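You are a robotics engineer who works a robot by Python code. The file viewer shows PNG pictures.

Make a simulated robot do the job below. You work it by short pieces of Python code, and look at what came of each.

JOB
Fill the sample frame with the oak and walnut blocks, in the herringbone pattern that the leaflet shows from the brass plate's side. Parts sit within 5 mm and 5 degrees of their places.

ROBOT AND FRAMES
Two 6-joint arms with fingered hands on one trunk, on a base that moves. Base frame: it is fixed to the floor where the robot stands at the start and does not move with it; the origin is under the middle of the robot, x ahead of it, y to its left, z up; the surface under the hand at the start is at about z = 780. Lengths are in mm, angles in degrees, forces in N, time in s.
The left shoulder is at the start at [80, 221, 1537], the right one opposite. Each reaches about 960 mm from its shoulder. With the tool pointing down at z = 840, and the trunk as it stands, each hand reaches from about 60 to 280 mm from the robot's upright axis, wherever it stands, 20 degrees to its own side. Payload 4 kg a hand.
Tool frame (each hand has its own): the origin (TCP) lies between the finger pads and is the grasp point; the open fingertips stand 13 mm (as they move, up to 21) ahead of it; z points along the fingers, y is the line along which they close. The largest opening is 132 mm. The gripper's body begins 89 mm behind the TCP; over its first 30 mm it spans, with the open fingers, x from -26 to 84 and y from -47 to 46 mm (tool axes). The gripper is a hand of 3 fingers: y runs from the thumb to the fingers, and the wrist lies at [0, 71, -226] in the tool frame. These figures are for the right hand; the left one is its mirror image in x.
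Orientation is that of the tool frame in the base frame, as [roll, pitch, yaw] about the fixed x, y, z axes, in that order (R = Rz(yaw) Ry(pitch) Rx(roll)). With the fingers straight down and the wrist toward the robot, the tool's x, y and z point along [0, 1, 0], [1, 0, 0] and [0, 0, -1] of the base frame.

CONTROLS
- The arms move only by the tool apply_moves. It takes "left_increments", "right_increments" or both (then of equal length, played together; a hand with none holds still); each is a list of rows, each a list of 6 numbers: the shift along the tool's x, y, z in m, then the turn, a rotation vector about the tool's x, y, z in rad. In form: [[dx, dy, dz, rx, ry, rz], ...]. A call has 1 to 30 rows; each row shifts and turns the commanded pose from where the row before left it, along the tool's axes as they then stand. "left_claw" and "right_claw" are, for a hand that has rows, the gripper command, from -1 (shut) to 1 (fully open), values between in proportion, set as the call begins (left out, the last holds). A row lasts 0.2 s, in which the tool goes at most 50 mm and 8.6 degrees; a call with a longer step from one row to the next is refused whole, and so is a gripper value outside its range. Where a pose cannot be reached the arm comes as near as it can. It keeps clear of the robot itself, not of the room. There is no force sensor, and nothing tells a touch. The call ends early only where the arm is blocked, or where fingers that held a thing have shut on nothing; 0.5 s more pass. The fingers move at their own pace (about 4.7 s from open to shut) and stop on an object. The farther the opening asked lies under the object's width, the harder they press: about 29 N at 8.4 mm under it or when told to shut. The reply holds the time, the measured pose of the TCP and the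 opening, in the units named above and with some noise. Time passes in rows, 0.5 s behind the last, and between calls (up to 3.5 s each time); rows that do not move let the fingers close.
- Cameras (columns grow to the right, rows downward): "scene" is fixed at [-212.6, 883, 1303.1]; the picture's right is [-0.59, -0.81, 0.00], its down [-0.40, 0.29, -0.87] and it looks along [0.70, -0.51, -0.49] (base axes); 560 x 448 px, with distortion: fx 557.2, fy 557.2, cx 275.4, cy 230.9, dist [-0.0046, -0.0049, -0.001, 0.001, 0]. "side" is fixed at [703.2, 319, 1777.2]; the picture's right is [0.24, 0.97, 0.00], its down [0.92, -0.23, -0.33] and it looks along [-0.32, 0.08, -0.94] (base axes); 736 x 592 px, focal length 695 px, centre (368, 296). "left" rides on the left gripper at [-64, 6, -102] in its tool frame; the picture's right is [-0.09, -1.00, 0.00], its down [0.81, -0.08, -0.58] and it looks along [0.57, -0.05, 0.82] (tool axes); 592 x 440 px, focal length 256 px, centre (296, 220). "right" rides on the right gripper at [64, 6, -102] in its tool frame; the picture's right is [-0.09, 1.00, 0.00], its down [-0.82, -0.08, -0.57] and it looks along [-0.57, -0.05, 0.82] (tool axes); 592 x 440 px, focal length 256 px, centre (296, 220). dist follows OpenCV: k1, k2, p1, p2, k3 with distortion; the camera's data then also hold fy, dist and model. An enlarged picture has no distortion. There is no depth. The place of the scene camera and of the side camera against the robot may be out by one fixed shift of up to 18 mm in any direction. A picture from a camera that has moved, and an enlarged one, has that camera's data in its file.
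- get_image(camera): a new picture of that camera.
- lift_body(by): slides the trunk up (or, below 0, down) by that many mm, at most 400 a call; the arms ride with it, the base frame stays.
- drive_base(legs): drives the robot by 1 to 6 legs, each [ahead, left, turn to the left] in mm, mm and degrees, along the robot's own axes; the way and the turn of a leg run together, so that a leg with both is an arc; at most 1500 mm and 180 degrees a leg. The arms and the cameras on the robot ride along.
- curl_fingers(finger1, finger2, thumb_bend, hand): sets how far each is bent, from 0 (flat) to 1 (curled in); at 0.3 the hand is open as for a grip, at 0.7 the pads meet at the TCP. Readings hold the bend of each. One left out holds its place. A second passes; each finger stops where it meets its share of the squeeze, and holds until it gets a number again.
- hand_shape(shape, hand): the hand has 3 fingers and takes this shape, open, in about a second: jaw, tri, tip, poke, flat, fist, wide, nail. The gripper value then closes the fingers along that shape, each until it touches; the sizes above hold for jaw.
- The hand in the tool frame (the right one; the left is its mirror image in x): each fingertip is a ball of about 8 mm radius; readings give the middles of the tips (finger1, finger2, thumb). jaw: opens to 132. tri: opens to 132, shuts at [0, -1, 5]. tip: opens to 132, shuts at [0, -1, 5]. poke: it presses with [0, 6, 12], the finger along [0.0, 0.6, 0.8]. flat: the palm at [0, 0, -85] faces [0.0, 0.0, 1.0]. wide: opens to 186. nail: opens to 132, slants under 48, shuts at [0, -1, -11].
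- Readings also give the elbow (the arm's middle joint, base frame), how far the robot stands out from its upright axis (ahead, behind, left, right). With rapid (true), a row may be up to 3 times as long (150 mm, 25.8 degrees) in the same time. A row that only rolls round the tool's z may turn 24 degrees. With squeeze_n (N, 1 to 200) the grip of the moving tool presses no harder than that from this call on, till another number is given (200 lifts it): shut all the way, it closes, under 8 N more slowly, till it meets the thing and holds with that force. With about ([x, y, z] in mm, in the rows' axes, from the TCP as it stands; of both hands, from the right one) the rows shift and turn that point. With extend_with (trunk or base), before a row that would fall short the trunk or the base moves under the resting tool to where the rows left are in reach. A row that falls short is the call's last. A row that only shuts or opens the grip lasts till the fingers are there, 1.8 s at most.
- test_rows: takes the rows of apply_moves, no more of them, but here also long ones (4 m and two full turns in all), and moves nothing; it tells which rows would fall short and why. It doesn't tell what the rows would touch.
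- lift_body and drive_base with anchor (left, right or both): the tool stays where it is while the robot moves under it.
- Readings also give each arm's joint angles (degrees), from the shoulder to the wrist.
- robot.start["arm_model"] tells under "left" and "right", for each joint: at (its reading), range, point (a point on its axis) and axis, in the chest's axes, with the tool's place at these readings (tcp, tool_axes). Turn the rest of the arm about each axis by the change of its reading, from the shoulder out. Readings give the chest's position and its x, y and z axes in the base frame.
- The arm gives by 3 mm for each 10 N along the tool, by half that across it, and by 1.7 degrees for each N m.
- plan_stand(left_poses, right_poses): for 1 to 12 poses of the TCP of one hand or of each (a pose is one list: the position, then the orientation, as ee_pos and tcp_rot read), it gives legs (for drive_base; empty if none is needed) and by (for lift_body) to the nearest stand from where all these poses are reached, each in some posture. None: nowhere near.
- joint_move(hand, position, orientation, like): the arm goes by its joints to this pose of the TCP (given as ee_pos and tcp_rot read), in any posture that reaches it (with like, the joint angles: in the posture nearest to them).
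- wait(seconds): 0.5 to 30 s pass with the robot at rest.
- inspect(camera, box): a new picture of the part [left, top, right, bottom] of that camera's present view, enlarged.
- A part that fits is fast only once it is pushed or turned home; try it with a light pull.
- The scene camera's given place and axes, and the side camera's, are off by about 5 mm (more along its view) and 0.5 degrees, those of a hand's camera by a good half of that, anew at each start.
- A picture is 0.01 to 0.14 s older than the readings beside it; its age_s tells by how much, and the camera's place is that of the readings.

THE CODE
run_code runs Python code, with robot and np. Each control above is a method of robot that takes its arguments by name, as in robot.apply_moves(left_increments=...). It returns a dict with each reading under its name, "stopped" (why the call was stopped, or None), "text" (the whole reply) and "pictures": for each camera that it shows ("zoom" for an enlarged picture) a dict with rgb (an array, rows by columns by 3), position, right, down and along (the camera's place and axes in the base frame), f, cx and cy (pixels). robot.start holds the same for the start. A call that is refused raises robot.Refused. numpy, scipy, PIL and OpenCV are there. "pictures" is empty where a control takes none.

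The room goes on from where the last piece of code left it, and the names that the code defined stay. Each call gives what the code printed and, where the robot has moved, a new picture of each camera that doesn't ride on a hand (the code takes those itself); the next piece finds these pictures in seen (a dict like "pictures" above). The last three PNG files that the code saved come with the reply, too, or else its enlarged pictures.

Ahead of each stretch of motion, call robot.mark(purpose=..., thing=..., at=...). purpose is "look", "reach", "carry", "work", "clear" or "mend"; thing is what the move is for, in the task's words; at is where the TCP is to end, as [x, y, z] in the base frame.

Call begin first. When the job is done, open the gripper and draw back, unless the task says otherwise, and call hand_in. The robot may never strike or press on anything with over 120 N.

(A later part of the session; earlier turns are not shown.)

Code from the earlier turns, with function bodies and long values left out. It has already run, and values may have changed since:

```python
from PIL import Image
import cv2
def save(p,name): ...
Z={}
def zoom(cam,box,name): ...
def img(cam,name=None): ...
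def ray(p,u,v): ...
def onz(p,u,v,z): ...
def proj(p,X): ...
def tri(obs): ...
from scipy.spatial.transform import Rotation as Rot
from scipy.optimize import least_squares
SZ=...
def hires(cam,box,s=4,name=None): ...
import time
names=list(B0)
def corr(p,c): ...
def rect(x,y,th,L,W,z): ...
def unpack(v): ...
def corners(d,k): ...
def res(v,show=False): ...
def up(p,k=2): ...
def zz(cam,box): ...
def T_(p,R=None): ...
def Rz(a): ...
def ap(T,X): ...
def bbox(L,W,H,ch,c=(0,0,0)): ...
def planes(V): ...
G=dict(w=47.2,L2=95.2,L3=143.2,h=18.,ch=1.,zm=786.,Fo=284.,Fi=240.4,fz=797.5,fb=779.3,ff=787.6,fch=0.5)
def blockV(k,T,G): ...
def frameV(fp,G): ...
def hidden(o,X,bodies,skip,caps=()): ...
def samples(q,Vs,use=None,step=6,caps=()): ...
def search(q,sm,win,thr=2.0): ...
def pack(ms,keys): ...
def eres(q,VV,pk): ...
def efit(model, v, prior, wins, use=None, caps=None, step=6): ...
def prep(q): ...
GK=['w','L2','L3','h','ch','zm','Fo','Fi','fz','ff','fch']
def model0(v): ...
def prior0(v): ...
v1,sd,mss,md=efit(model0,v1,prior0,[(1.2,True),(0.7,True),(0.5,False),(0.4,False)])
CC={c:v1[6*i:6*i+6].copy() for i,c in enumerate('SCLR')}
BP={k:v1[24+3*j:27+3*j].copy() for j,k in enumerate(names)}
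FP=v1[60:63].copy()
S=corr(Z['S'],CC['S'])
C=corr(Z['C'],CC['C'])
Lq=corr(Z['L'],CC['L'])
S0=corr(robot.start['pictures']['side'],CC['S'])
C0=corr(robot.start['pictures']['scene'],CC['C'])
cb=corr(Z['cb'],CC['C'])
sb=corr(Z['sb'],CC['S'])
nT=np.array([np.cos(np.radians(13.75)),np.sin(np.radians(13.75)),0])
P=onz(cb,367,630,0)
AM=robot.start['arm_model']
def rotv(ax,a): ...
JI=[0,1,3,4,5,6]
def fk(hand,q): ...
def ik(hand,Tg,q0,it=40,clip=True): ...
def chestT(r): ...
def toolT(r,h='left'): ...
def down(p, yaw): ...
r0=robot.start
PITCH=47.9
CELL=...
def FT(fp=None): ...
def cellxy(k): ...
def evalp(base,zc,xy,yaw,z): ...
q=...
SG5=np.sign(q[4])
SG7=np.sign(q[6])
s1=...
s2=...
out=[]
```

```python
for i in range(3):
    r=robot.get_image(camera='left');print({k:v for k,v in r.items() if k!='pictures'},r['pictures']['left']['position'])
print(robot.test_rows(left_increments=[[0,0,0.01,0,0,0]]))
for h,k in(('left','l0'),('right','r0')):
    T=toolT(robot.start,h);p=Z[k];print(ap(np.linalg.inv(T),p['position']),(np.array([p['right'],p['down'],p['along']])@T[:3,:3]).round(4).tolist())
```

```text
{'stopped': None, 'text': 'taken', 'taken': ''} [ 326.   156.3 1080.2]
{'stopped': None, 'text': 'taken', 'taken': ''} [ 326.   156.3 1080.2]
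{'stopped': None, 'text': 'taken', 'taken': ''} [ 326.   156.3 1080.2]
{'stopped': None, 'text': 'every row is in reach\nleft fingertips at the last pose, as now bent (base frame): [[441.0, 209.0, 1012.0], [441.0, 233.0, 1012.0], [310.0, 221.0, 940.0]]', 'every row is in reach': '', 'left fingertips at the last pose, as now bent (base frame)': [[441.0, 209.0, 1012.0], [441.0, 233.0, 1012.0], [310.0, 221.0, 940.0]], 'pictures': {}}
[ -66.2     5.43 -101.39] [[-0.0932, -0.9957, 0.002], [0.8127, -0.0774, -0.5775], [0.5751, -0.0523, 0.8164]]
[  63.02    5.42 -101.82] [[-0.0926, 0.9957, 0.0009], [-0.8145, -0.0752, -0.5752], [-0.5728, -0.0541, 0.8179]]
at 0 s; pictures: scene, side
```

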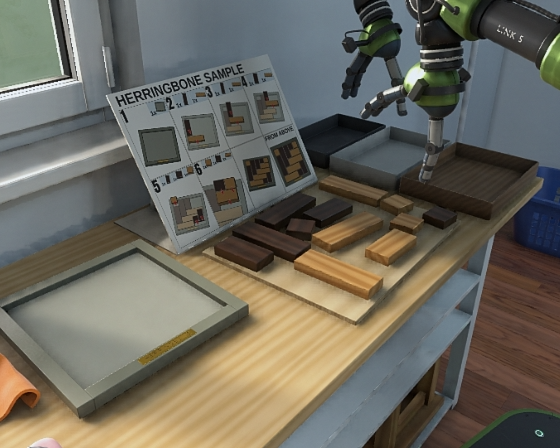

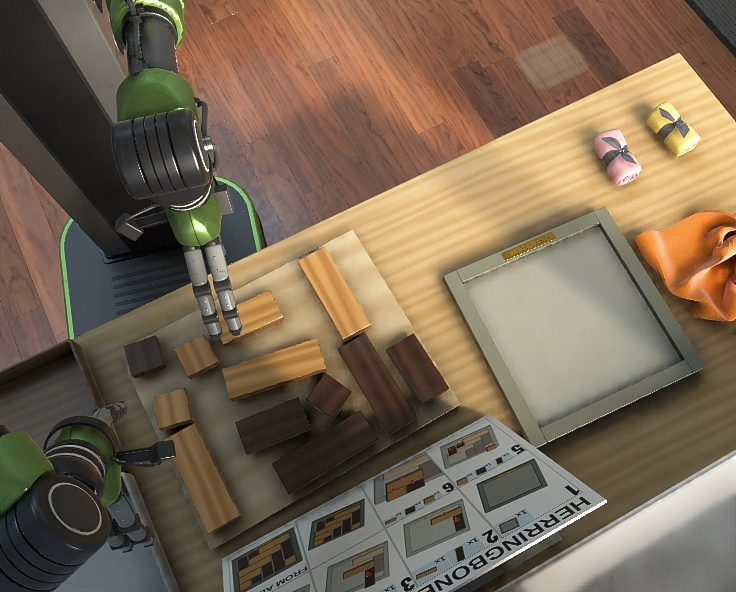

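```python
inv=np.linalg.inv
hx=np.array([0.9956,-0.0933,0]);hx/=np.linalg.norm(hx);s_=0.5752;c_=np.sqrt(1-s_**2)
al=hx*s_+[0,0,c_];dn=hx*c_-[0,0,s_];MOUNT=T_([-64,6,-102],np.array([np.cross(dn,al),dn,al]).T)
def camT(p): return T_(p['position'],Rot.from_matrix(np.array([p['right'],p['down'],p['along']]).T).as_matrix())
def setcam(p,T):
    q=dict(p);q['position']=T[:3,3];q['right'],q['down'],q['along']=T[:3,:3].T;return q
def toolnow(): return camT(robot.get_image(camera='left')['pictures']['left'])@inv(MOUNT)
def desc(T):
    y=np.degrees(np.arctan2(T[1,1],T[0,1]))%360;e=Rot.from_matrix(down([0,0,0],y)[:3,:3].T@T[:3,:3]).as_rotvec()
    return np.r_[T[:3,3],y,np.degrees(e[:2])].round(2)
def rows(T0,Ts):
    out=[]
    for T in Ts:
        d=inv(T0)@T;out.append([float(x) for x in np.r_[d[:3,3]/1000,Rot.from_matrix(d[:3,:3]).as_rotvec()]]);T0=T
    return out
def lerp(A,B,t): return T_(A[:3,3]*(1-t)+B[:3,3]*t,A[:3,:3]@Rot.from_rotvec(t*Rot.from_matrix(A[:3,:3].T@B[:3,:3]).as_rotvec()).as_matrix())
def timed(fn,vmax=45,wmax=8.2,v0=14,v1=10,acc=14):
    # resample a pose curve into rows, easing in and out
    ts=np.linspace(0,1,301);Ts=[fn(t) for t in ts]
    ds=[max(np.linalg.norm(B[:3,3]-A[:3,3]),np.degrees(Rot.from_matrix(A[:3,:3].T@B[:3,:3]).magnitude())*vmax/wmax) for A,B in zip(Ts,Ts[1:])]
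    s=np.r_[0,np.cumsum(ds)];m=(s[1:]+s[:-1])/2
    v=np.minimum(vmax,np.minimum(np.sqrt(v0**2+2*acc*m),np.sqrt(v1**2+2*acc*(s[-1]-m))))
    tt=np.r_[0,np.cumsum(ds/v)];n=int(np.ceil(tt[-1]))
    return [fn(np.interp(tt[-1]*(i+1)/n,tt,ts)) for i in range(n-1)]+[fn(1.)]
def jcurve(hand,Tc,T0,q0,T1,q1):
    A=inv(Tc@fk(hand,q0)[0])@T0;B=inv(Tc@fk(hand,q1)[0])@T1
    return lambda t:Tc@fk(hand,np.array(q0)*(1-t)+np.array(q1)*t)[0]@lerp(A,B,t)
CMD=toolnow();print(desc(CMD))
Tc=chestT(r0);TL=down([*BP['O3a'][:2],945],BP['O3a'][2]+90)
qL,e,mg=ik('left',inv(Tc)@TL,[30,-10,0,100,40,-100,70]);print(qL,e,mg)
pathL=timed(jcurve('left',Tc,CMD,r0['left_joint angles'],TL,qL))
TR0=down([564.6,80.4,987.2],0);qR=[30,-19,0,122,0,-100,0];TR=Tc@fk('right',qR)[0];print(desc(TR))
fR=jcurve('right',Tc,TR0,r0['right_joint angles'],TR,qR);pathR=timed(fR);print(len(pathL),len(pathR))
for T in pathL:print(desc(T))
for T in pathR:print(desc(T))
print(robot.test_rows(left_increments=rows(CMD,pathL))['text']);print(robot.test_rows(right_increments=rows(TR0,pathR))['text'])
```

```text
[370.06 220.21 987.95   0.01 -28.9   -0.05]
[  39.75   -9.35    0.    107.28   39.12 -111.29   76.46] 6.007139413557644e-05 3.712167586372516
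[ 389.69 -398.92  997.07  330.    -43.01   -0.  ]
16 15
[372.26 225.66 986.04   3.87 -28.78  -0.9 ]
[375.3  234.74 982.89  10.18 -28.41  -2.26]
[378.2  246.77 978.76  18.35 -27.59  -3.91]
[379.94 259.04 974.55  26.53 -26.38  -5.42]
[380.51 271.15 970.39  34.55 -24.85  -6.67]
[379.96 282.93 966.3   42.38 -23.01  -7.64]
[378.41 294.24 962.36  50.02 -20.93  -8.27]
[375.97 304.95 958.63  57.46 -18.62  -8.56]
[372.76 314.98 955.17  64.73 -16.15  -8.48]
[368.92 324.25 952.08  71.85 -13.54  -8.02]
[364.61 332.71 949.42  78.84 -10.84  -7.18]
[359.96 340.36 947.3   85.73  -8.09  -5.95]
[355.13 347.21 945.79  92.55  -5.33  -4.33]
[350.56 352.94 945.03  98.91  -2.76  -2.46]
[347.37 356.63 944.91 103.39  -0.98  -0.93]
[345.61 358.57 945.   105.89   0.    -0.  ]
[572.75  62.86 979.13 358.86  -1.34   0.61]
[584.22  32.46 966.59 356.93  -3.61   1.56]
[594.8   -8.34 952.33 354.41  -6.6    2.67]
[600.5  -51.13 940.19 351.83  -9.72   3.64]
[600.89 -94.92 930.6  349.22 -12.92   4.44]
[ 595.76 -138.94  923.86  346.6   -16.22    5.07]
[ 585.05 -182.33  920.26  344.    -19.58    5.48]
[ 568.9  -224.14  920.06  341.45  -23.      5.66]
[ 547.66 -263.46  923.49  338.99  -26.45    5.58]
[ 521.89 -299.43  930.69  336.68  -29.9     5.19]
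[ 492.37 -331.31  941.69  334.56  -33.32    4.48]
[ 460.   -358.6   956.43  332.71  -36.66    3.4 ]
[ 427.15 -380.22  973.97  331.23  -39.75    2.  ]
[ 403.03 -392.91  988.45  330.38  -41.88    0.76]
[ 389.69 -398.92  997.07  330.    -43.01   -0.  ]
every row is in reach
left fingertips at the last pose, as now bent (base frame): [[335.0, 434.0, 941.0], [312.0, 427.0, 941.0], [365.0, 287.0, 942.0]]
every row is in reach
right fingertips at the last pose, as now bent (base frame): [[445.0, -418.0, 1045.0], [433.0, -439.0, 1045.0], [344.0, -374.0, 944.0]]
at 0 s; pictures: scene, side
```

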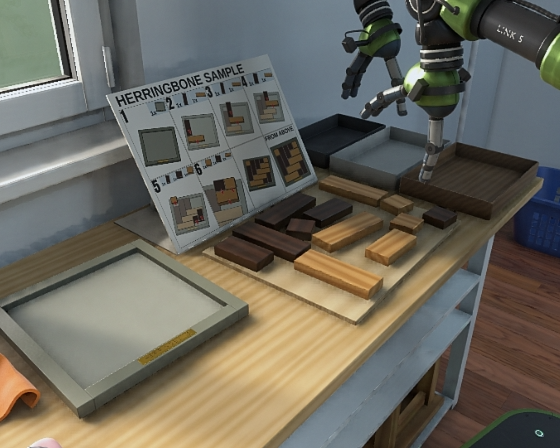

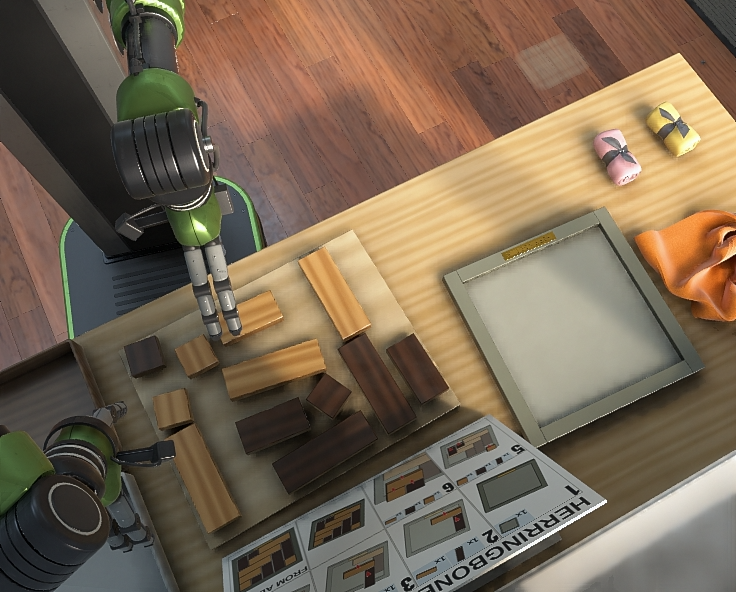

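```python
LOG=[]
def claw(gap,mx=132.): return float(2*gap/mx-1)
def go(Ts,gap=None,mx=132.,quiet=False,**kw):
    global CMD,RD,TN
    if gap is not None: kw['left_claw']=claw(gap,mx)
    RD=robot.apply_moves(left_increments=rows(CMD,Ts),**kw);CMD=Ts[-1];TN=toolnow();LOG.append((CMD,TN,RD));rep()
def rep():
    print('t',RD['t'],'stopped',RD['stopped'],'| cmd',desc(CMD),'is',desc(TN),'| gap',RD['left_finger_gap'],RD['left_fingertips'],'q',RD['left_joint angles'],'chest',RD['chest position'])
    ex=[l for l in RD['text'].split('\n') if not l.startswith(('t:','left_','right_','trunk','robot x','stands','chest'))]
    if ex:print(ex)
qR=[30,-19,0,127,0,-100,0];TR=Tc@fk('right',qR)[0];fR0=jcurve('right',Tc,TR0,r0['right_joint angles'],TR,qR)
fR=lambda t:T_([0,0,45*4*t*(1-t)])@fR0(t)
pathR=timed(fR);pathR+=[pathR[-1]]*(len(pathL)-len(pathR));print(len(pathR),desc(TR))
tx=robot.test_rows(right_increments=rows(TR0,pathR))['text'];print(tx)
if tx.startswith('every row'):
    robot.mark(purpose='reach',thing='long oak block',at=[*map(float,BP['O3a'][:2]),814.])
    go(pathL,gap=64,right_increments=rows(TR0,pathR))
    RD=robot.lift_body(by=-100);CMD=T_([0,0,-100])@CMD;TN=toolnow();rep();print(RD['right_ee_pos'])
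    img('left','h')
```

```text
16 [ 401.3  -405.63 1036.42  330.    -48.01   -0.  ]
right hand would fall short: row 2, 3, 4, 5, 6, 7, 8, 9, 10, 11, 12, 13, 14, 15 (row 2: joint 5 at its end (1 is at the shoulder); short by 34.0 mm and 4.0 degrees; another posture of the arm reaches the last pose; with extend_with the robot looks for a place from which the rows are in reach)
right fingertips at the last pose, as now bent (base frame): [[453.0, -423.0, 1089.0], [441.0, -444.0, 1089.0], [360.0, -383.0, 979.0]]
at 0 s; pictures: scene, side
```

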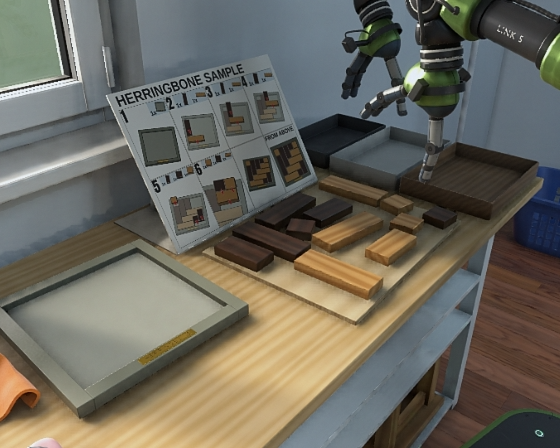

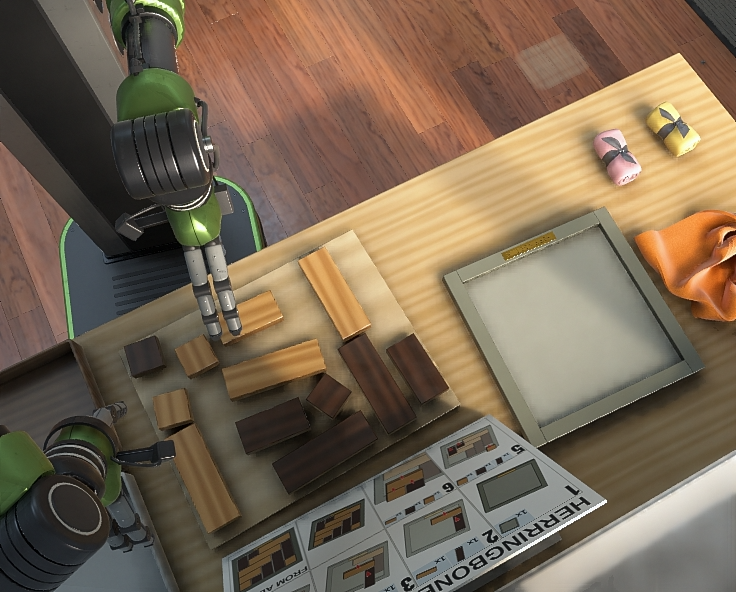

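```python
qR=np.array([30,-19,0,125,0,-103,0.]);qR0=np.array(r0['right_joint angles']);A_=inv(Tc@fk('right',qR0)[0])@TR0
fR=lambda t:Tc@fk('right',qR0*(1-t)+qR*t+np.array([0,4.5,0,0,0,0,0])*4*t*(1-t))[0]@A_
pathR=timed(fR);pathR+=[pathR[-1]]*(len(pathL)-len(pathR));print(len(pathR),[round(T[2,3]) for T in pathR])
tx=robot.test_rows(right_increments=rows(TR0,pathR))['text'];print(tx)
if tx.startswith('every row') and len(pathR)==len(pathL):
    robot.mark(purpose='reach',thing='long oak block',at=[*map(float,BP['O3a'][:2]),814.])
    go(pathL,gap=64,right_increments=rows(TR0,pathR))
    RD=robot.lift_body(by=-100);CMD=T_([0,0,-100])@CMD;TN=toolnow();rep();print(RD['right_ee_pos'])
    img('left','h')
```

```text
16 [985, 982, 978, 975, 972, 970, 969, 969, 970, 973, 977, 983, 991, 1001, 1009, 1014]
every row is in reach
right fingertips at the last pose, as now bent (base frame): [[444.0, -418.0, 1062.0], [432.0, -439.0, 1062.0], [343.0, -373.0, 961.0]]
t 4.5 stopped None | cmd [345.61 358.57 945.   105.89   0.    -0.  ] is [344.65 357.95 944.48 105.92  -0.28   0.01] | gap 63.9 [[-11.5, 40.3, 5.3], [12.1, 39.9, 4.5], [0.0, -41.2, 4.1]] q [40.0, -9.6, 0.0, 107.8, 38.9, -111.4, 76.4] chest [2.1, 0.4, 1537.8]
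["left joints allow a turn about the tool's z of: [0.0, -90.0]", "right joints allow a turn about the tool's z of: [70.0, -130.0]"]
t 6.4 stopped None | cmd [345.61 358.57 845.   105.89   0.    -0.  ] is [345.75 358.29 846.16 106.01  -0.23  -0.02] | gap 63.9 [[-11.5, 40.3, 5.3], [12.1, 39.9, 4.5], [0.0, -41.2, 4.1]] q [40.0, -9.7, 0.0, 107.8, 38.9, -111.5, 76.4] chest [1.4, 0.9, 1437.7]
[388.1, -399.4, 916.1]
at 6 s; pictures: scene, side, h.png
```

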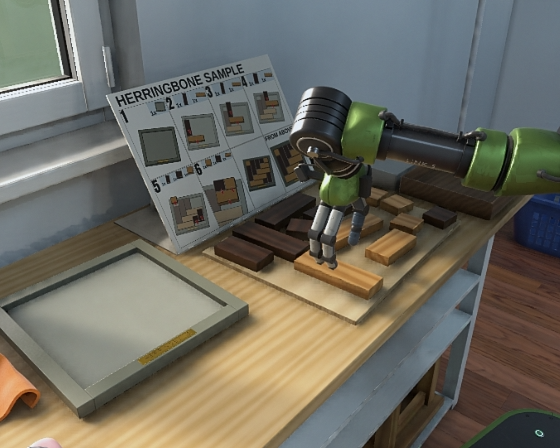

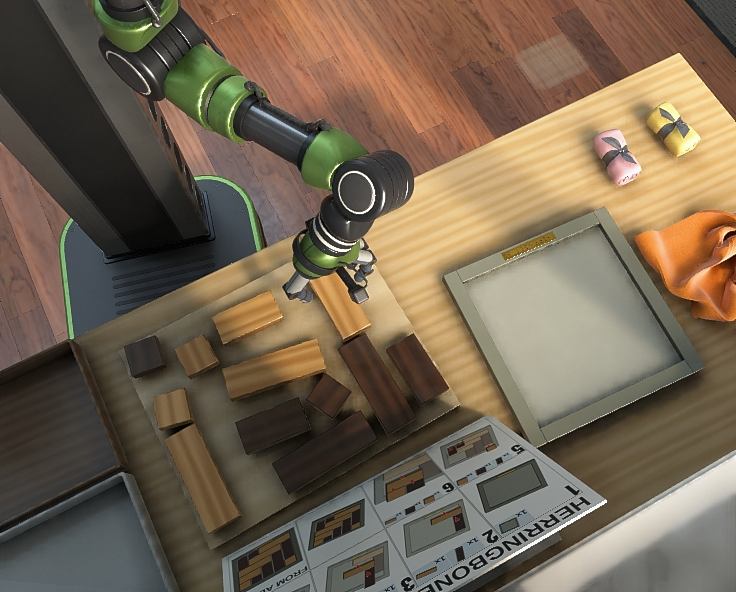

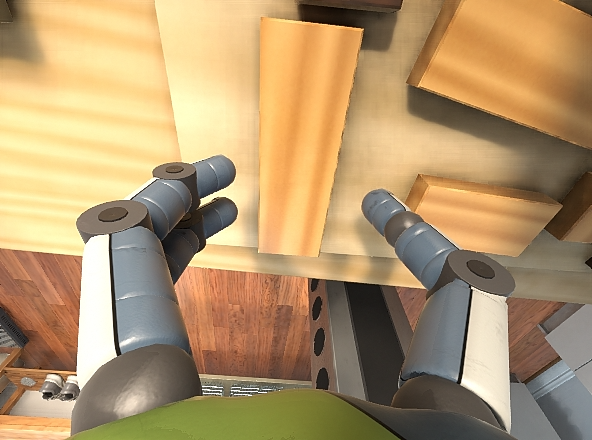

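```python
H1=prep(hires('left',[70,0,592,300],3,'H1'))
cf=hires('scene',[290,170,390,290],6,'cf')
sf=hires('side',[265,230,390,345],6,'sf')
```

```text
at 6 s; pictures: H1.png, cf.png, sf.png
```

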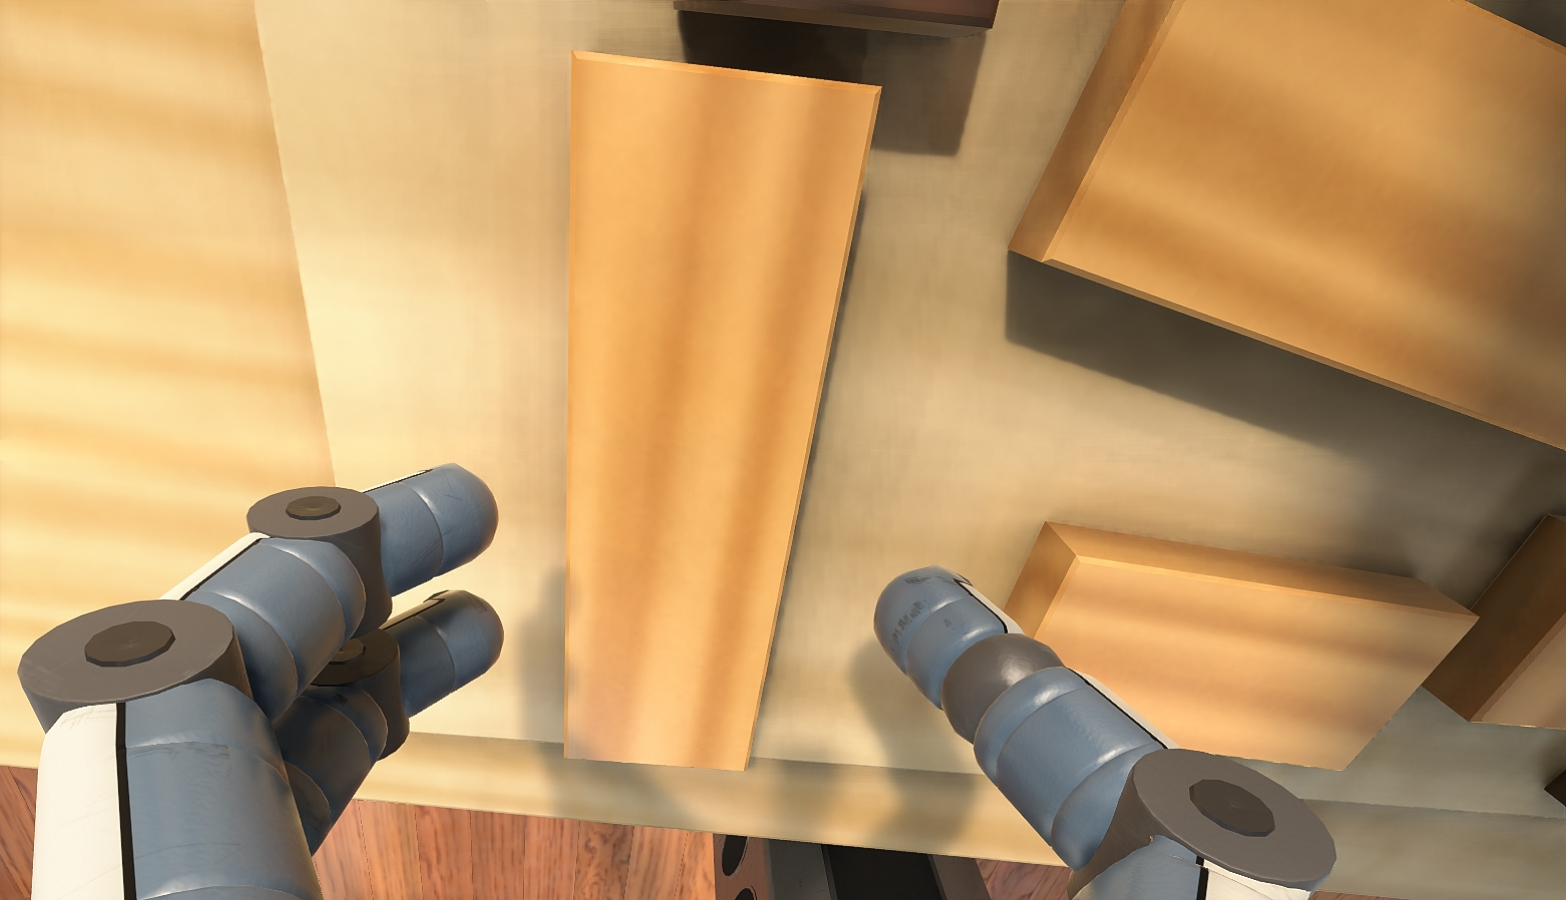

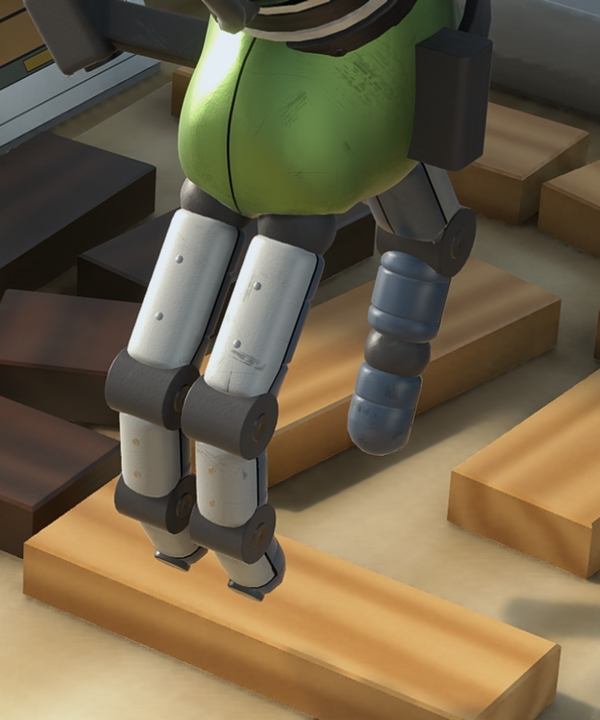

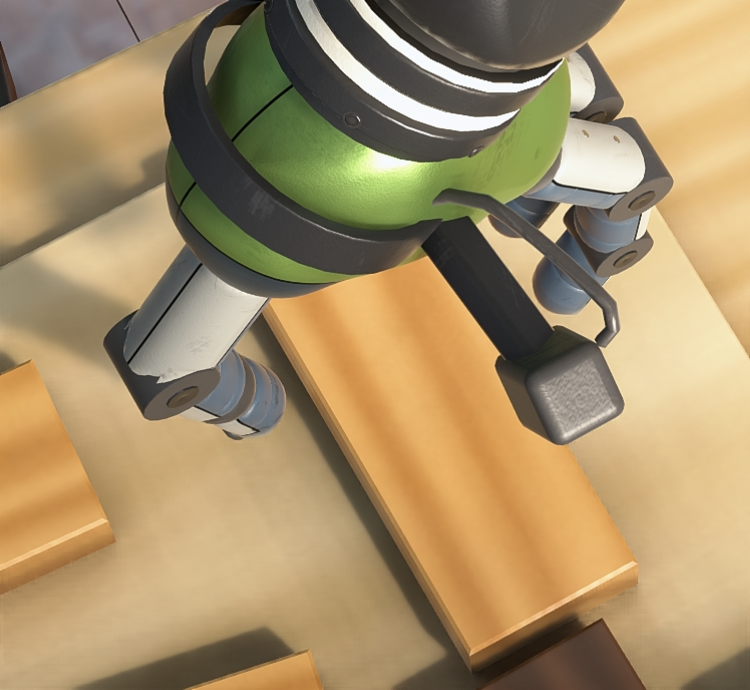

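```python
POSE={k:T_([*BP[k][:2],G['zm']],Rz(BP[k][2])) for k in names}
def world(P=None,fp=None):
    P=POSE if P is None else P
    Vs={k:blockV(k,T,G) for k,T in P.items()};Vs.update(frameV(FP if fp is None else fp,G));return Vs
def d6(v): return T_(v[:3],Rot.from_rotvec(np.radians(v[3:6])).as_matrix())
def v6(T): return np.r_[T[:3,3],np.degrees(Rot.from_matrix(T[:3,:3]).as_rotvec())]
def overlay(q,Vs,ms=None,name='o.png',caps=(),k=1,box=None):
    im=cv2.resize(q['rgb'],None,fx=k,fy=k,interpolation=cv2.INTER_CUBIC).copy();I=lambda P:tuple(int(round(x)) for x in (P*k-0.5)*16)
    for s in samples(q,Vs,caps=caps): cv2.line(im,I(s['P']-s['E']*.7),I(s['P']+s['E']*.7),(0,255,255),1,cv2.LINE_AA,4)
    for m in ms or []: cv2.circle(im,I(m['Q']),20,(255,0,0),-1,cv2.LINE_AA,4)
    if box: im=im[box[1]*k:box[3]*k,box[0]*k:box[2]*k]
    if name: Image.fromarray(im).save(name)
    return im
tips=np.array(RD['left_fingertips']);print(proj(H1,ap(TN,tips)),proj(corr(cf,CC['C']),ap(TN,tips)),proj(corr(sf,CC['S']),ap(TN,tips)))
Vs=world();T1=camT(H1)
pts=[('O3a',(572,50)),('O3a',(882,86)),('O3a',(564,758)),('O3a',(746,771)),('O3b',(1007,250)),('O3b',(1042,262)),('O2',(1045,521)),('O2',(1076,555)),('O2',(1478,617)),('O2',(1342,770))]
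def f(v):
    q=setcam(H1,T1@d6(v));out=[]
    for k,pt in pts:
        P=proj(q,Vs[k][:4] if pt in((1007,250),(1045,521)) else Vs[k][4:8]);out+=list(P[np.argmin(np.linalg.norm(P-pt,axis=1))]-pt)
    return np.array(out)
s=least_squares(f,np.zeros(6));print(s.x,s.fun)
v,sd,mss,md=efit(lambda v:[(setcam(H1,T1@d6(v)),Vs)],s.x,lambda v:v*0.01,[(0.8,True),(0.4,False),(0.3,False)]);print(v,sd,md)
print('start view',v6(inv(camT(Z['L']))@camT(Lq)))
Hq=setcam(H1,T1@d6(v));overlay(Hq,Vs,mss[0])
cq=corr(cf,CC['C']);sq=corr(sf,CC['S'])
for nm,o in dict(f1=[(Hq,449,512),(sq,561,287)],th=[(Hq,926,619),(cq,379,425),(sq,254,403)],dip=[(Hq,313,507),(sq,625,258)],pip=[(Hq,130,642),(sq,643,199)],tj=[(Hq,1232,806),(sq,183,397)]).items():
    X,e=tri(o);print(nm,ap(inv(TN),X),e)
```

```text
[[419.32 517.09]
 [434.43 648.88]
 [928.16 627.68]] [[174.05 525.37]
 [251.17 552.34]
 [375.13 411.87]] [[574.5  280.35]
 [524.95 201.39]
 [254.39 398.69]]
[-0.87  0.78 -1.98 -0.   -0.1   0.04] [ 0.07 -0.33  0.47  0.59 -0.24 -0.07  0.72  0.3  -0.21 -1.1  -0.79  0.54  0.11 -0.08  0.06  0.13  0.68 -0.54 -0.89  0.59]
[-0.53  0.72 -1.96 -0.03 -0.2  -0.01] [0.06 0.13 0.05 0.04 0.02 0.01] 0.1380135691784138
start view [-0.39 -0.68 -3.08 -0.06 -0.14  0.06]
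f1 [-11.31  37.24   6.38] [0.6, 0.6]
th [  1.06 -41.65   7.97] [0.4, 0.3, 0.6]
dip [-17.72  51.15  -8.99] [0.4, 0.4]
pip [-18.37  55.53 -42.58] [0.2, 0.2]
tj [ -8.56 -59.49 -44.06] [0.0, 0.0]
at 6 s; pictures: o.png
```

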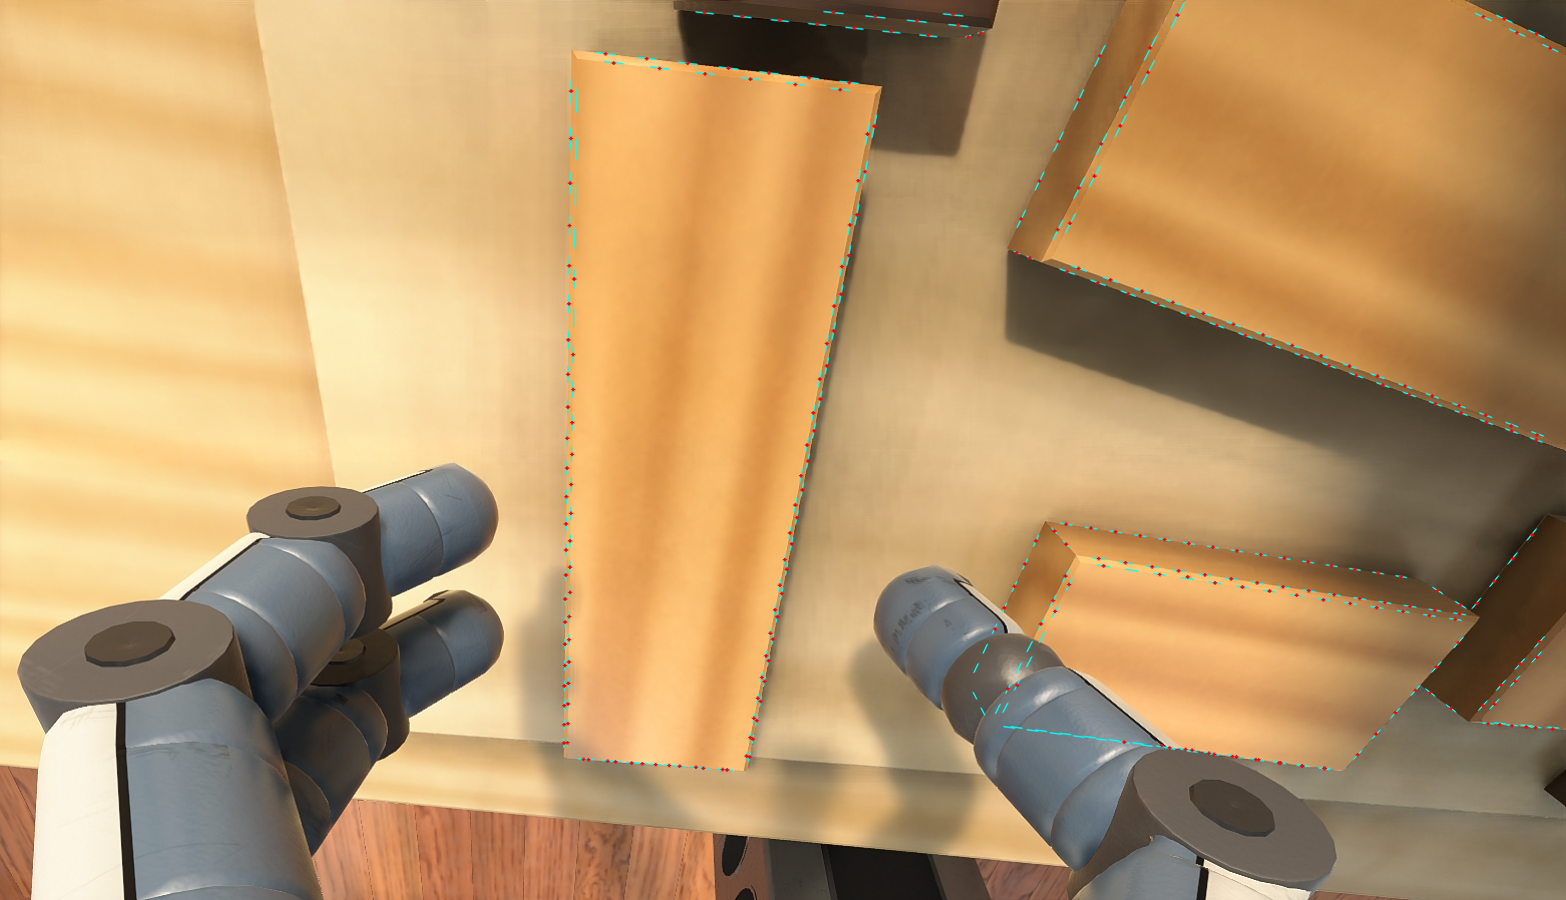

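```python
def symfit(oa,ob):
    def f(v):
        A=ap(TN,[v[0]-v[1],v[2],v[3]]);B=ap(TN,[v[0]+v[1],v[2],v[3]])
        return np.r_[np.ravel([proj(q,A)[0]-(u,w) for q,u,w in oa]),np.ravel([proj(q,B)[0]-(u,w) for q,u,w in ob])]
    s=least_squares(f,[0,15,0,0]);return s.x,s.fun
print(symfit([(Hq,313,507),(sq,625,258)],[(cq,262,535)]))
print(symfit([(Hq,130,642),(sq,643,199)],[(cq,260,427)]))
print(symfit([(Hq,1232,806),(sq,183,397)],[(cq,459,243)]))
def ballpts(q,c,r,a0,a1):
    prep(q);sm=[dict(P=np.array(c)+r*np.array([np.cos(a),np.sin(a)]),E=2*np.array([-np.sin(a),np.cos(a)]),s=1) for a in np.radians(np.linspace(a0,a1,25))]
    return np.array([m['Q'] for m in search(q,sm,6)])
def ballfit(obs,X0):
    def f(v):
        out=[]
        for q,P in obs:
            for u,w in P:
                o,d=ray(q,u,w);out.append(np.linalg.norm(np.cross(ap(TN,v[:3])-o,d))-v[3])
        return np.array(out)
    s=least_squares(f,[*X0,8],loss='cauchy',f_scale=.2);return s.x,np.median(abs(s.fun))
print('thumb',ballfit([(Hq,ballpts(Hq,(926,619),52,140,300)),(cq,ballpts(cq,(379,425),31,15,185)),(sq,ballpts(sq,(254,403),32,-60,80))],tips[2]))
print('f2',ballfit([(Hq,ballpts(Hq,(460,634),44,-100,55)),(cq,ballpts(cq,(257,565),28,-25,50)),(sq,ballpts(sq,(515,210),28,50,150))],tips[1]))
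ims=[]
for q,b in((cq,(120,470,320,630)),(cq,(300,330,500,490))):
    ims.append(cv2.resize(q['rgb'][b[1]:b[3],b[0]:b[2]],None,fx=4,fy=4,interpolation=cv2.INTER_CUBIC))
Image.fromarray(np.hstack(ims)).save('a.png')
print([desc(toolT(x)) for x in (LOG[-1][2],RD)])
```

```text
(array([ 1.62, 19.93, 50.89, -9.86]), array([ 0.15,  1.32,  1.43,  1.91, -0.09,  0.22]))
(array([  1.33,  20.24,  55.18, -43.17]), array([-0.05,  0.94,  0.59,  1.92, -0.28,  0.75]))
(array([  1.31,   9.94, -59.45, -44.15]), array([ 0.28,  0.35,  0.23,  0.14, -0.34,  1.03]))
thumb (array([  1.48, -41.84,   7.91,   8.63]), np.float64(0.07826503537607188))
f2 (array([13.09, 38.33,  8.91,  7.51]), np.float64(0.0900738486565138))
[array([343.8, 357.7, 945.6, 106.2,  -0.2,  -0.1]), array([343.7, 358.9, 845.9, 106.1,  -0.2,  -0.1])]
at 6 s; pictures: a.png
```

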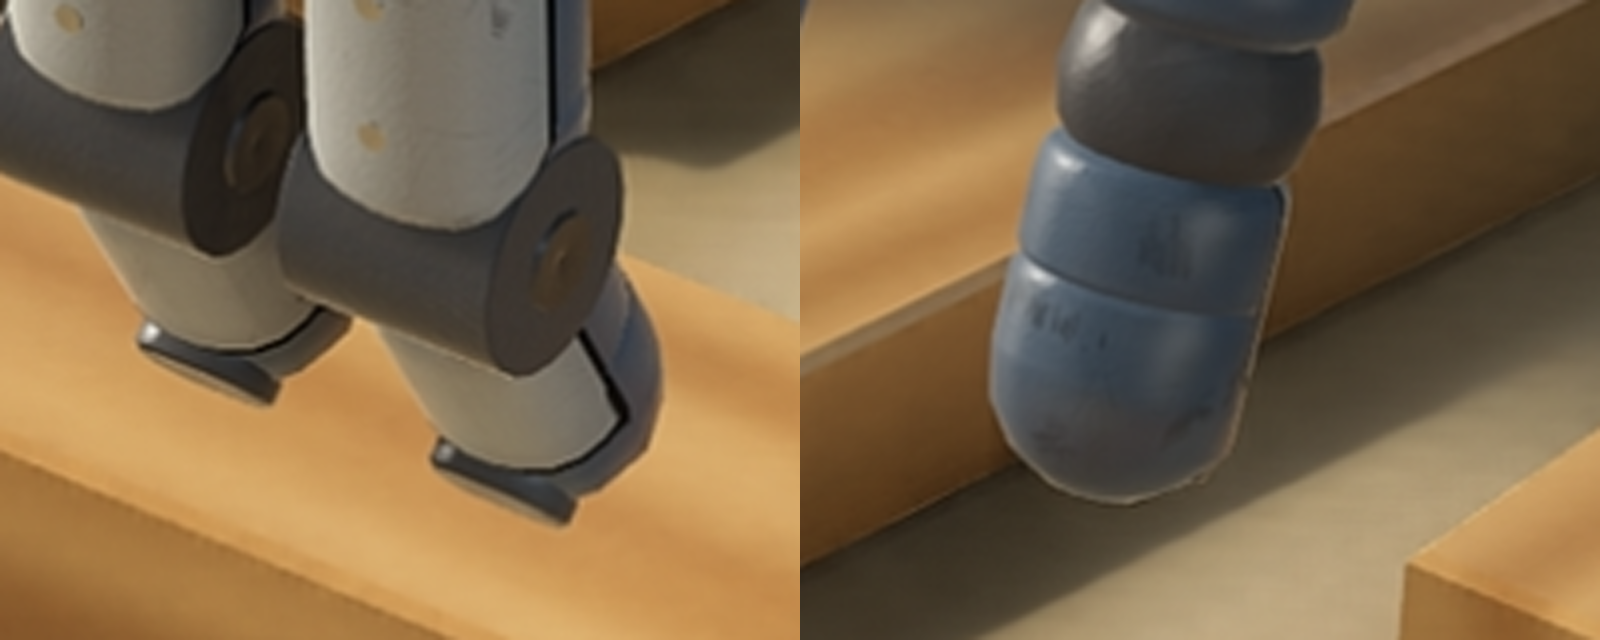

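```python
TW=TN@T_([1.35,-1.2,3.85]);MT=inv(TW)@camT(Hq);print('true tool',desc(TW))
DN=TW[:3,3]-TN[:3,3]          # picture world minus readings
def setE():
    global EP,ER
    EP=TW[:3,3]-CMD[:3,3];ER=CMD[:3,:3].T@TW[:3,:3]
setE()
def tocmd(T): return T_(T[:3,3]-EP,T[:3,:3]@ER.T)
def line(Tw,**kw):
    A=CMD;B=tocmd(Tw);return timed(lambda t:lerp(A,B,t),**kw)
def handcaps(T,tips=None):
    tips=np.array(RD['left_fingertips']) if tips is None else tips;caps=[]
    for i,t in enumerate(tips):
        a=abs(t[1])-40
        ch=[t,[t[0],52+.72*a,t[2]-19],[t[0],56+.45*a,-47-.15*a],[t[0],32,-92]] if i<2 else [t,[0,-58-.42*a,-48-.15*a],[0,-25,-90]]
        ch=np.array(ch,float)
        for j in range(len(ch)-1):
            for s in np.linspace(0,1,6): caps.append((ap(T,ch[j]*(1-s)+ch[j+1]*s),11.5+(2 if i<2 else 3)*(j+s)))
    caps+=[(ap(T,c),r) for c,r in[([0,18,-112],34),([0,-18,-112],34),([0,10,-150],50),([0,40,-190],45),([0,71,-226],62)]]
    return caps
def camcaps(T): return [(ap(T,c),r) for c,r in[([-72,6,-112],24),([-45,5,-115],15)]]
ZT=G['zm']+G['h']
Tg=down([*BP['O3a'][:2],ZT+0.7],BP['O3a'][2]+90)
go(line(Tg,v1=5,acc=8))
go([CMD],gap=0,squeeze_n=10)
def views(T,hb=(90,0,520,330),hs=3,pad=100,center=None):
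    h=prep(hires('left',list(hb),hs));out=[h];c=T[:3,3] if center is None else np.array(center)
    for cam,q0,k in(('scene',C0,'C'),('side',S0,'S')):
        P=proj(q0,[c+[pad*np.cos(a),pad*np.sin(a),z] for a in np.arange(0,6.28,.4) for z in(-35,8)]);W,H=SZ[cam][:2]
        b=[max(0,int(P[:,0].min())),max(0,int(P[:,1].min())),min(W,int(P[:,0].max())),min(H,int(P[:,1].max()))]
        out.append(corr(prep(hires(cam,b,4)),CC[k]))
    return out
def locate(held=None,free=(),V=None,wins=(2.5,1.5,0.8),show=True,T0=None,hp=(3,3),**kw):
    # hand pose from the hand camera; held block in 6 dof; 'free' blocks flat (x,y,turn)
    global TW,VV,INH
    T0=T_(DN)@TN if T0 is None else T0
    V=views(T0,**kw) if V is None else V;VV=V;free=list(free)
    def poses(v):
        T=T0@d6(v[:6]);P=dict(POSE)
        if held:P[held]=T@INH@d6(v[6:12])
        for i,k in enumerate(free): P[k]=POSE[k]@T_([v[12+3*i],v[13+3*i],0],Rz(v[14+3*i]))
        return T,P
    def model(v):
        T,P=poses(v);Vs=world(P);return [(setcam(V[0],T@MT),Vs),(V[1],Vs),(V[2],Vs)]
    pr=np.r_[[1.5]*3,[.12]*3,[hp[0]]*3,[hp[1]]*3,[2.]*(3*len(free))]
    hc=handcaps(T0);caps=[hc[:-3],hc+camcaps(T0),hc+camcaps(T0)]
    v,sd,mss,md=efit(model,np.zeros(len(pr)),lambda v:v/pr,[(w,True) for w in wins]+[(0.45,False),(0.35,False)],caps=caps)
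    TW,P=poses(v);POSE.update(P);setE()
    print('tool',desc(TW),'off cmd',EP,'off read',v[:6],'md',round(md,2))
    for k in ([held] if held else [])+free:
        print(' ',k,'hits',[(sum(m['k']==k and abs(m['off'])/m['s']<.25 and m['sil'] for m in ms),sum(s['sil'] for s in samples(q,Vs,[k],caps=cp))) for ms,(q,Vs),cp in zip(mss,model(v),caps)],'moved',v[6:12] if k==held else v[12+3*free.index(k):15+3*free.index(k)])
    if held:
        INH=inv(TW)@POSE[held];print('  top middle in tool',ap(INH,[0,0,G['h']]),'corner z',world()[held][:4,2],'sd',sd[6:12])
    if show:
        ims=[overlay(q,Vs,None,None,cp) for (q,Vs),cp in zip(model(v),caps)]
        ims=[cv2.resize(i,(int(i.shape[1]*h/i.shape[0]),h),interpolation=cv2.INTER_AREA) for i,h in zip(ims,(760,340,420))]
        w=max(ims[1].shape[1],ims[2].shape[1]);pd=lambda i:np.pad(i,((0,0),(0,w-i.shape[1]),(0,0)))
        Image.fromarray(np.hstack([ims[0],np.vstack([pd(ims[1]),pd(ims[2])])])).save('o.png')
INH=inv(T_(DN)@TN)@POSE['O3a']
t0=time.time();locate('O3a');print(time.time()-t0)
```

```text
true tool [344.78 356.78 842.3  106.01  -0.23  -0.02]
t 7.4 stopped None | cmd [346.44 360.36 808.09 105.78   0.23   0.02] is [345.89 357.68 808.76 106.     0.13  -0.23] | gap 63.9 [[-11.5, 40.3, 5.3], [12.1, 39.9, 4.5], [0.0, -41.2, 4.1]] q [40.4, -9.3, 0.0, 101.2, 37.9, -106.8, 72.0] chest [1.4, 1.0, 1437.7]
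["left joints allow a turn about the tool's z of: [10.0, -90.0]"]
t 8.9 stopped None | cmd [346.44 360.36 808.09 105.78   0.23   0.02] is [345.71 357.4  808.44 106.01   0.12  -0.24] | gap 43.7 [[-11.9, 30.1, 5.4], [12.7, 30.5, 5.1], [0.6, -30.0, 4.0]] q [40.4, -9.3, 0.0, 101.2, 37.9, -106.7, 72.0] chest [1.4, 1.0, 1437.7]
["left joints allow a turn about the tool's z of: [10.0, -90.0]"]
tool [345.79 357.98 805.24 106.02   0.16  -0.26] off cmd [-0.66 -2.38 -2.85] off read [-1.59  1.72 -0.65  0.04 -0.02 -0.01] md 0.18
  O3a hits [(np.int64(48), np.int64(48)), (np.int64(41), np.int64(41)), (np.int64(20), np.int64(21))] moved [-1.62 -1.78 -0.45 -0.38 -0.01  0.02]
  top middle in tool [0.04 0.68 0.35] corner z [786.73 786.66 787.02 787.08] sd [0.02 0.03 0.05 0.13 0.05 0.02]
12.7187819480896
at 9 s; pictures: scene, side, o.png
```

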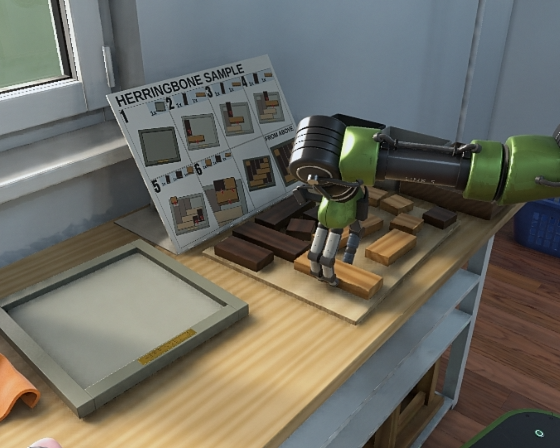

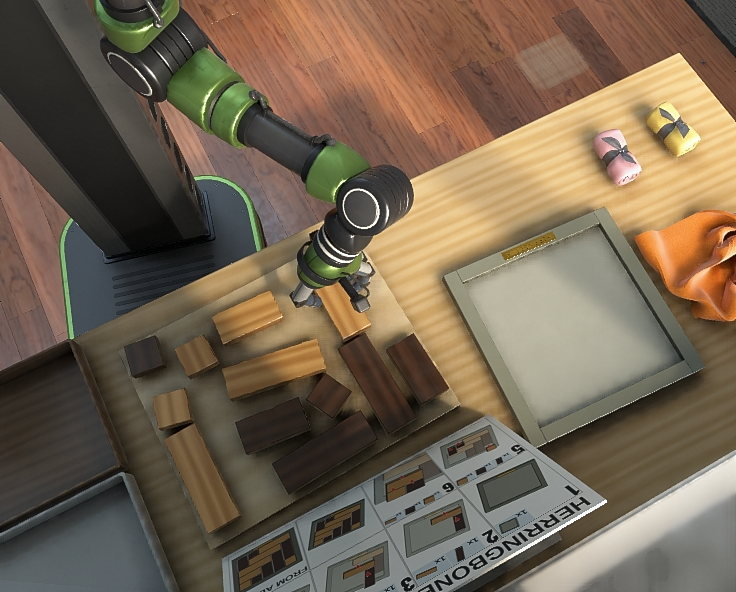

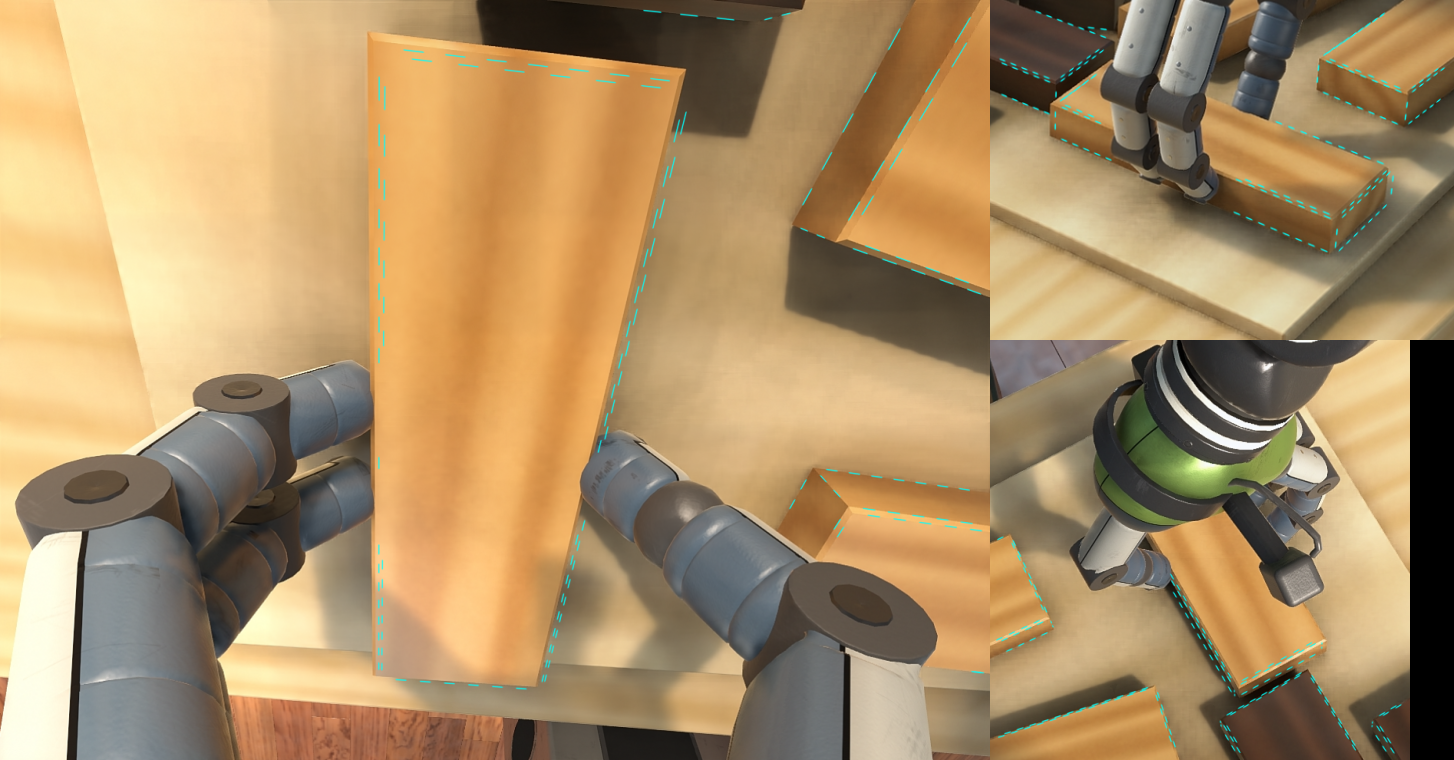

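```python
def infr(T):
    A=inv(FT())@T;return np.r_[A[:2,3],(np.degrees(np.arctan2(A[1,0],A[0,0]))+45)%90-45]
def locate(held=None,free=(),V=None,wins=(2.5,1.5,0.8),show=True,T0=None,hp=(3,3),frame=False,**kw):
    global TW,VV,INH,FP,MM
    T0=T_(DN)@TN if T0 is None else T0
    V=views(T0,**kw) if V is None else V;VV=V;free=list(free)
    def poses(v):
        T=T0@d6(v[:6]);P=dict(POSE)
        if held:P[held]=T@INH@d6(v[6:12])
        for i,k in enumerate(free): P[k]=POSE[k]@T_([v[12+3*i],v[13+3*i],0],Rz(v[14+3*i]))
        return T,P
    def model(v):
        T,P=poses(v);Vs=world(P,FP+v[-3:] if frame else FP);return [(setcam(V[0],T@MT),Vs),(V[1],Vs),(V[2],Vs)]
    pr=np.r_[[1.5]*3,[.12]*3,[hp[0]]*3,[hp[1]]*3,[2.]*(3*len(free)),[1,1,.5] if frame else []]
    hc=handcaps(T0);caps=[hc[:-3],hc+camcaps(T0),hc+camcaps(T0)]
    v,sd,mss,md=efit(model,np.zeros(len(pr)),lambda v:v/pr,[(w,True) for w in wins]+[(0.45,False),(0.35,False)],caps=caps)
    M=MM=model(v);TW,P=poses(v);POSE.update(P);setE()
    if frame: FP=FP+v[-3:];print('frame moved',v[-3:],FP)
    print('tool',desc(TW),'off cmd',EP,'off read',TW[:3,3]-TN[:3,3],v[3:6],'md',round(md,2))
    for k in ([held] if held else [])+free:
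        print(' ',k,' '.join('%d/%d'%(sum(m['k']==k and abs(m['off'])/m['s']<.25 and m['sil'] for m in ms),sum(s['sil'] for s in samples(q,Vs,[k],caps=cp))) for ms,(q,Vs),cp in zip(mss,M,caps)),'moved',v[6:12] if k==held else v[12+3*free.index(k):15+3*free.index(k)],'in frame',infr(POSE[k]))
    if held:
        INH=inv(TW)@POSE[held];print('  top middle in tool',ap(INH,[0,0,G['h']]),'corner z',world()[held][:4,2])
    if show:
        ims=[overlay(q,Vs,None,None,cp) for (q,Vs),cp in zip(M,caps)]
        ims=[cv2.resize(i,(int(i.shape[1]*h/i.shape[0]),h),interpolation=cv2.INTER_AREA) for i,h in zip(ims,(640,280,360))]
        w=max(ims[1].shape[1],ims[2].shape[1]);pd=lambda i:np.pad(i,((0,0),(0,w-i.shape[1]),(0,0)))
        Image.fromarray(np.hstack([ims[0],np.vstack([pd(ims[1]),pd(ims[2])])])).save('o.png')
DN=(DN+TW[:3,3]-TN[:3,3])/2
def arc(Tw,ztop,up=20,dn=6,**kw):
    A=CMD;B=tocmd(Tw);zt=ztop-EP[2];a=A[:3,3];b=B[:3,3];Lh=np.linalg.norm((b-a)[:2]);r=min(70/Lh,.5)
    za=min(a[2]+up,zt);zb=min(b[2]+dn,zt)
    def fn(t):
        i=min(int(t*5),4);u=t*5-i
        s,z=[(0,a[2]+(za-a[2])*u),(r*u*u,zt-(zt-za)*(1-u)**2),(r+(1-2*r)*u,zt),(1-r*(1-u)**2,zt-(zt-zb)*u*u),(1,zb+(b[2]-zb)*u)][i]
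        T=lerp(A,B,s);T[2,3]=z;return T
    return timed(fn,**{**dict(v0=7,v1=6,acc=10),**kw})
def goal(k,v,w,zb,dth=0,level=1.0):
    # tool pose that puts held block k at frame coords (v away, w left) with its underside at zb
    cur=POSE[k];th=FP[2]+dth;yb=np.degrees(np.arctan2(cur[1,0],cur[0,0]))-desc(TW)[3]
    th=th+90*round((YAW+yb-th)/90)
    return T_([*ap(FT(),[v,w,0])[:2],zb],Rz(th))@inv(INH)
def mk(p,thing,T): robot.mark(purpose=p,thing=thing,at=[round(float(x),1) for x in T[:3,3]-DN])
HF=G['Fi']/2;w2=G['w']/2;l2=G['L2']/2;l3=G['L3']/2
YAW=190.4
Tg=goal('O3a',-HF+w2+2,HF-l3-2,G['fz']+6);P=arc(Tg,845);print(desc(Tg),len(P))
tx=robot.test_rows(left_increments=rows(CMD,P))['text'];print(tx)
if tx.startswith('every row'):
    mk('carry','long oak block',goal('O3a',-HF+w2,HF-l3,G['ff']+4));go(P);locate('O3a')
```

```text
[370.78 719.56 822.67 190.52  -0.27  -0.24] 15
every row is in reach
left fingertips at the last pose, as now bent (base frame): [[338.0, 729.0, 822.0], [342.0, 705.0, 822.0], [399.0, 728.0, 823.0]]
t 12.7 stopped stopped in row 15 (left hand): the held thing left the tool; the commanded pose is now the measured one | cmd [371.44 721.94 825.52 190.28  -0.19   0.05] is [370.29 722.79 826.84 190.26   0.03   0.12] | gap 28.9 [[-11.8, 19.2, 3.3], [12.6, 18.9, 3.3], [-0.4, -16.8, 1.1]] q [65.9, 25.8, 0.0, 60.0, 35.8, -65.2, 115.0] chest [0.9, 1.9, 1437.9]
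["left joints allow a turn about the tool's z of: [60.0, -40.0]", 'stopped in row 15 (left hand): the held thing left the tool; the commanded pose is now the measured one']
tool [369.76 721.55 823.15 190.26  -0.38   0.51] off cmd [-1.68 -0.39 -2.37] off read [-0.53 -1.24 -3.69] [-0.4   0.39 -0.  ] md 0.77
  O3a 33/42 10/48 9/30 moved [-0.94  0.01 -5.14  3.48  2.59  0.25] in frame [-95.35  47.69   0.08]
  top middle in tool [ 0.19 -0.43  5.53] corner z [796.99 805.3  802.33 794.02]
at 14 s; pictures: scene, side, o.png
```

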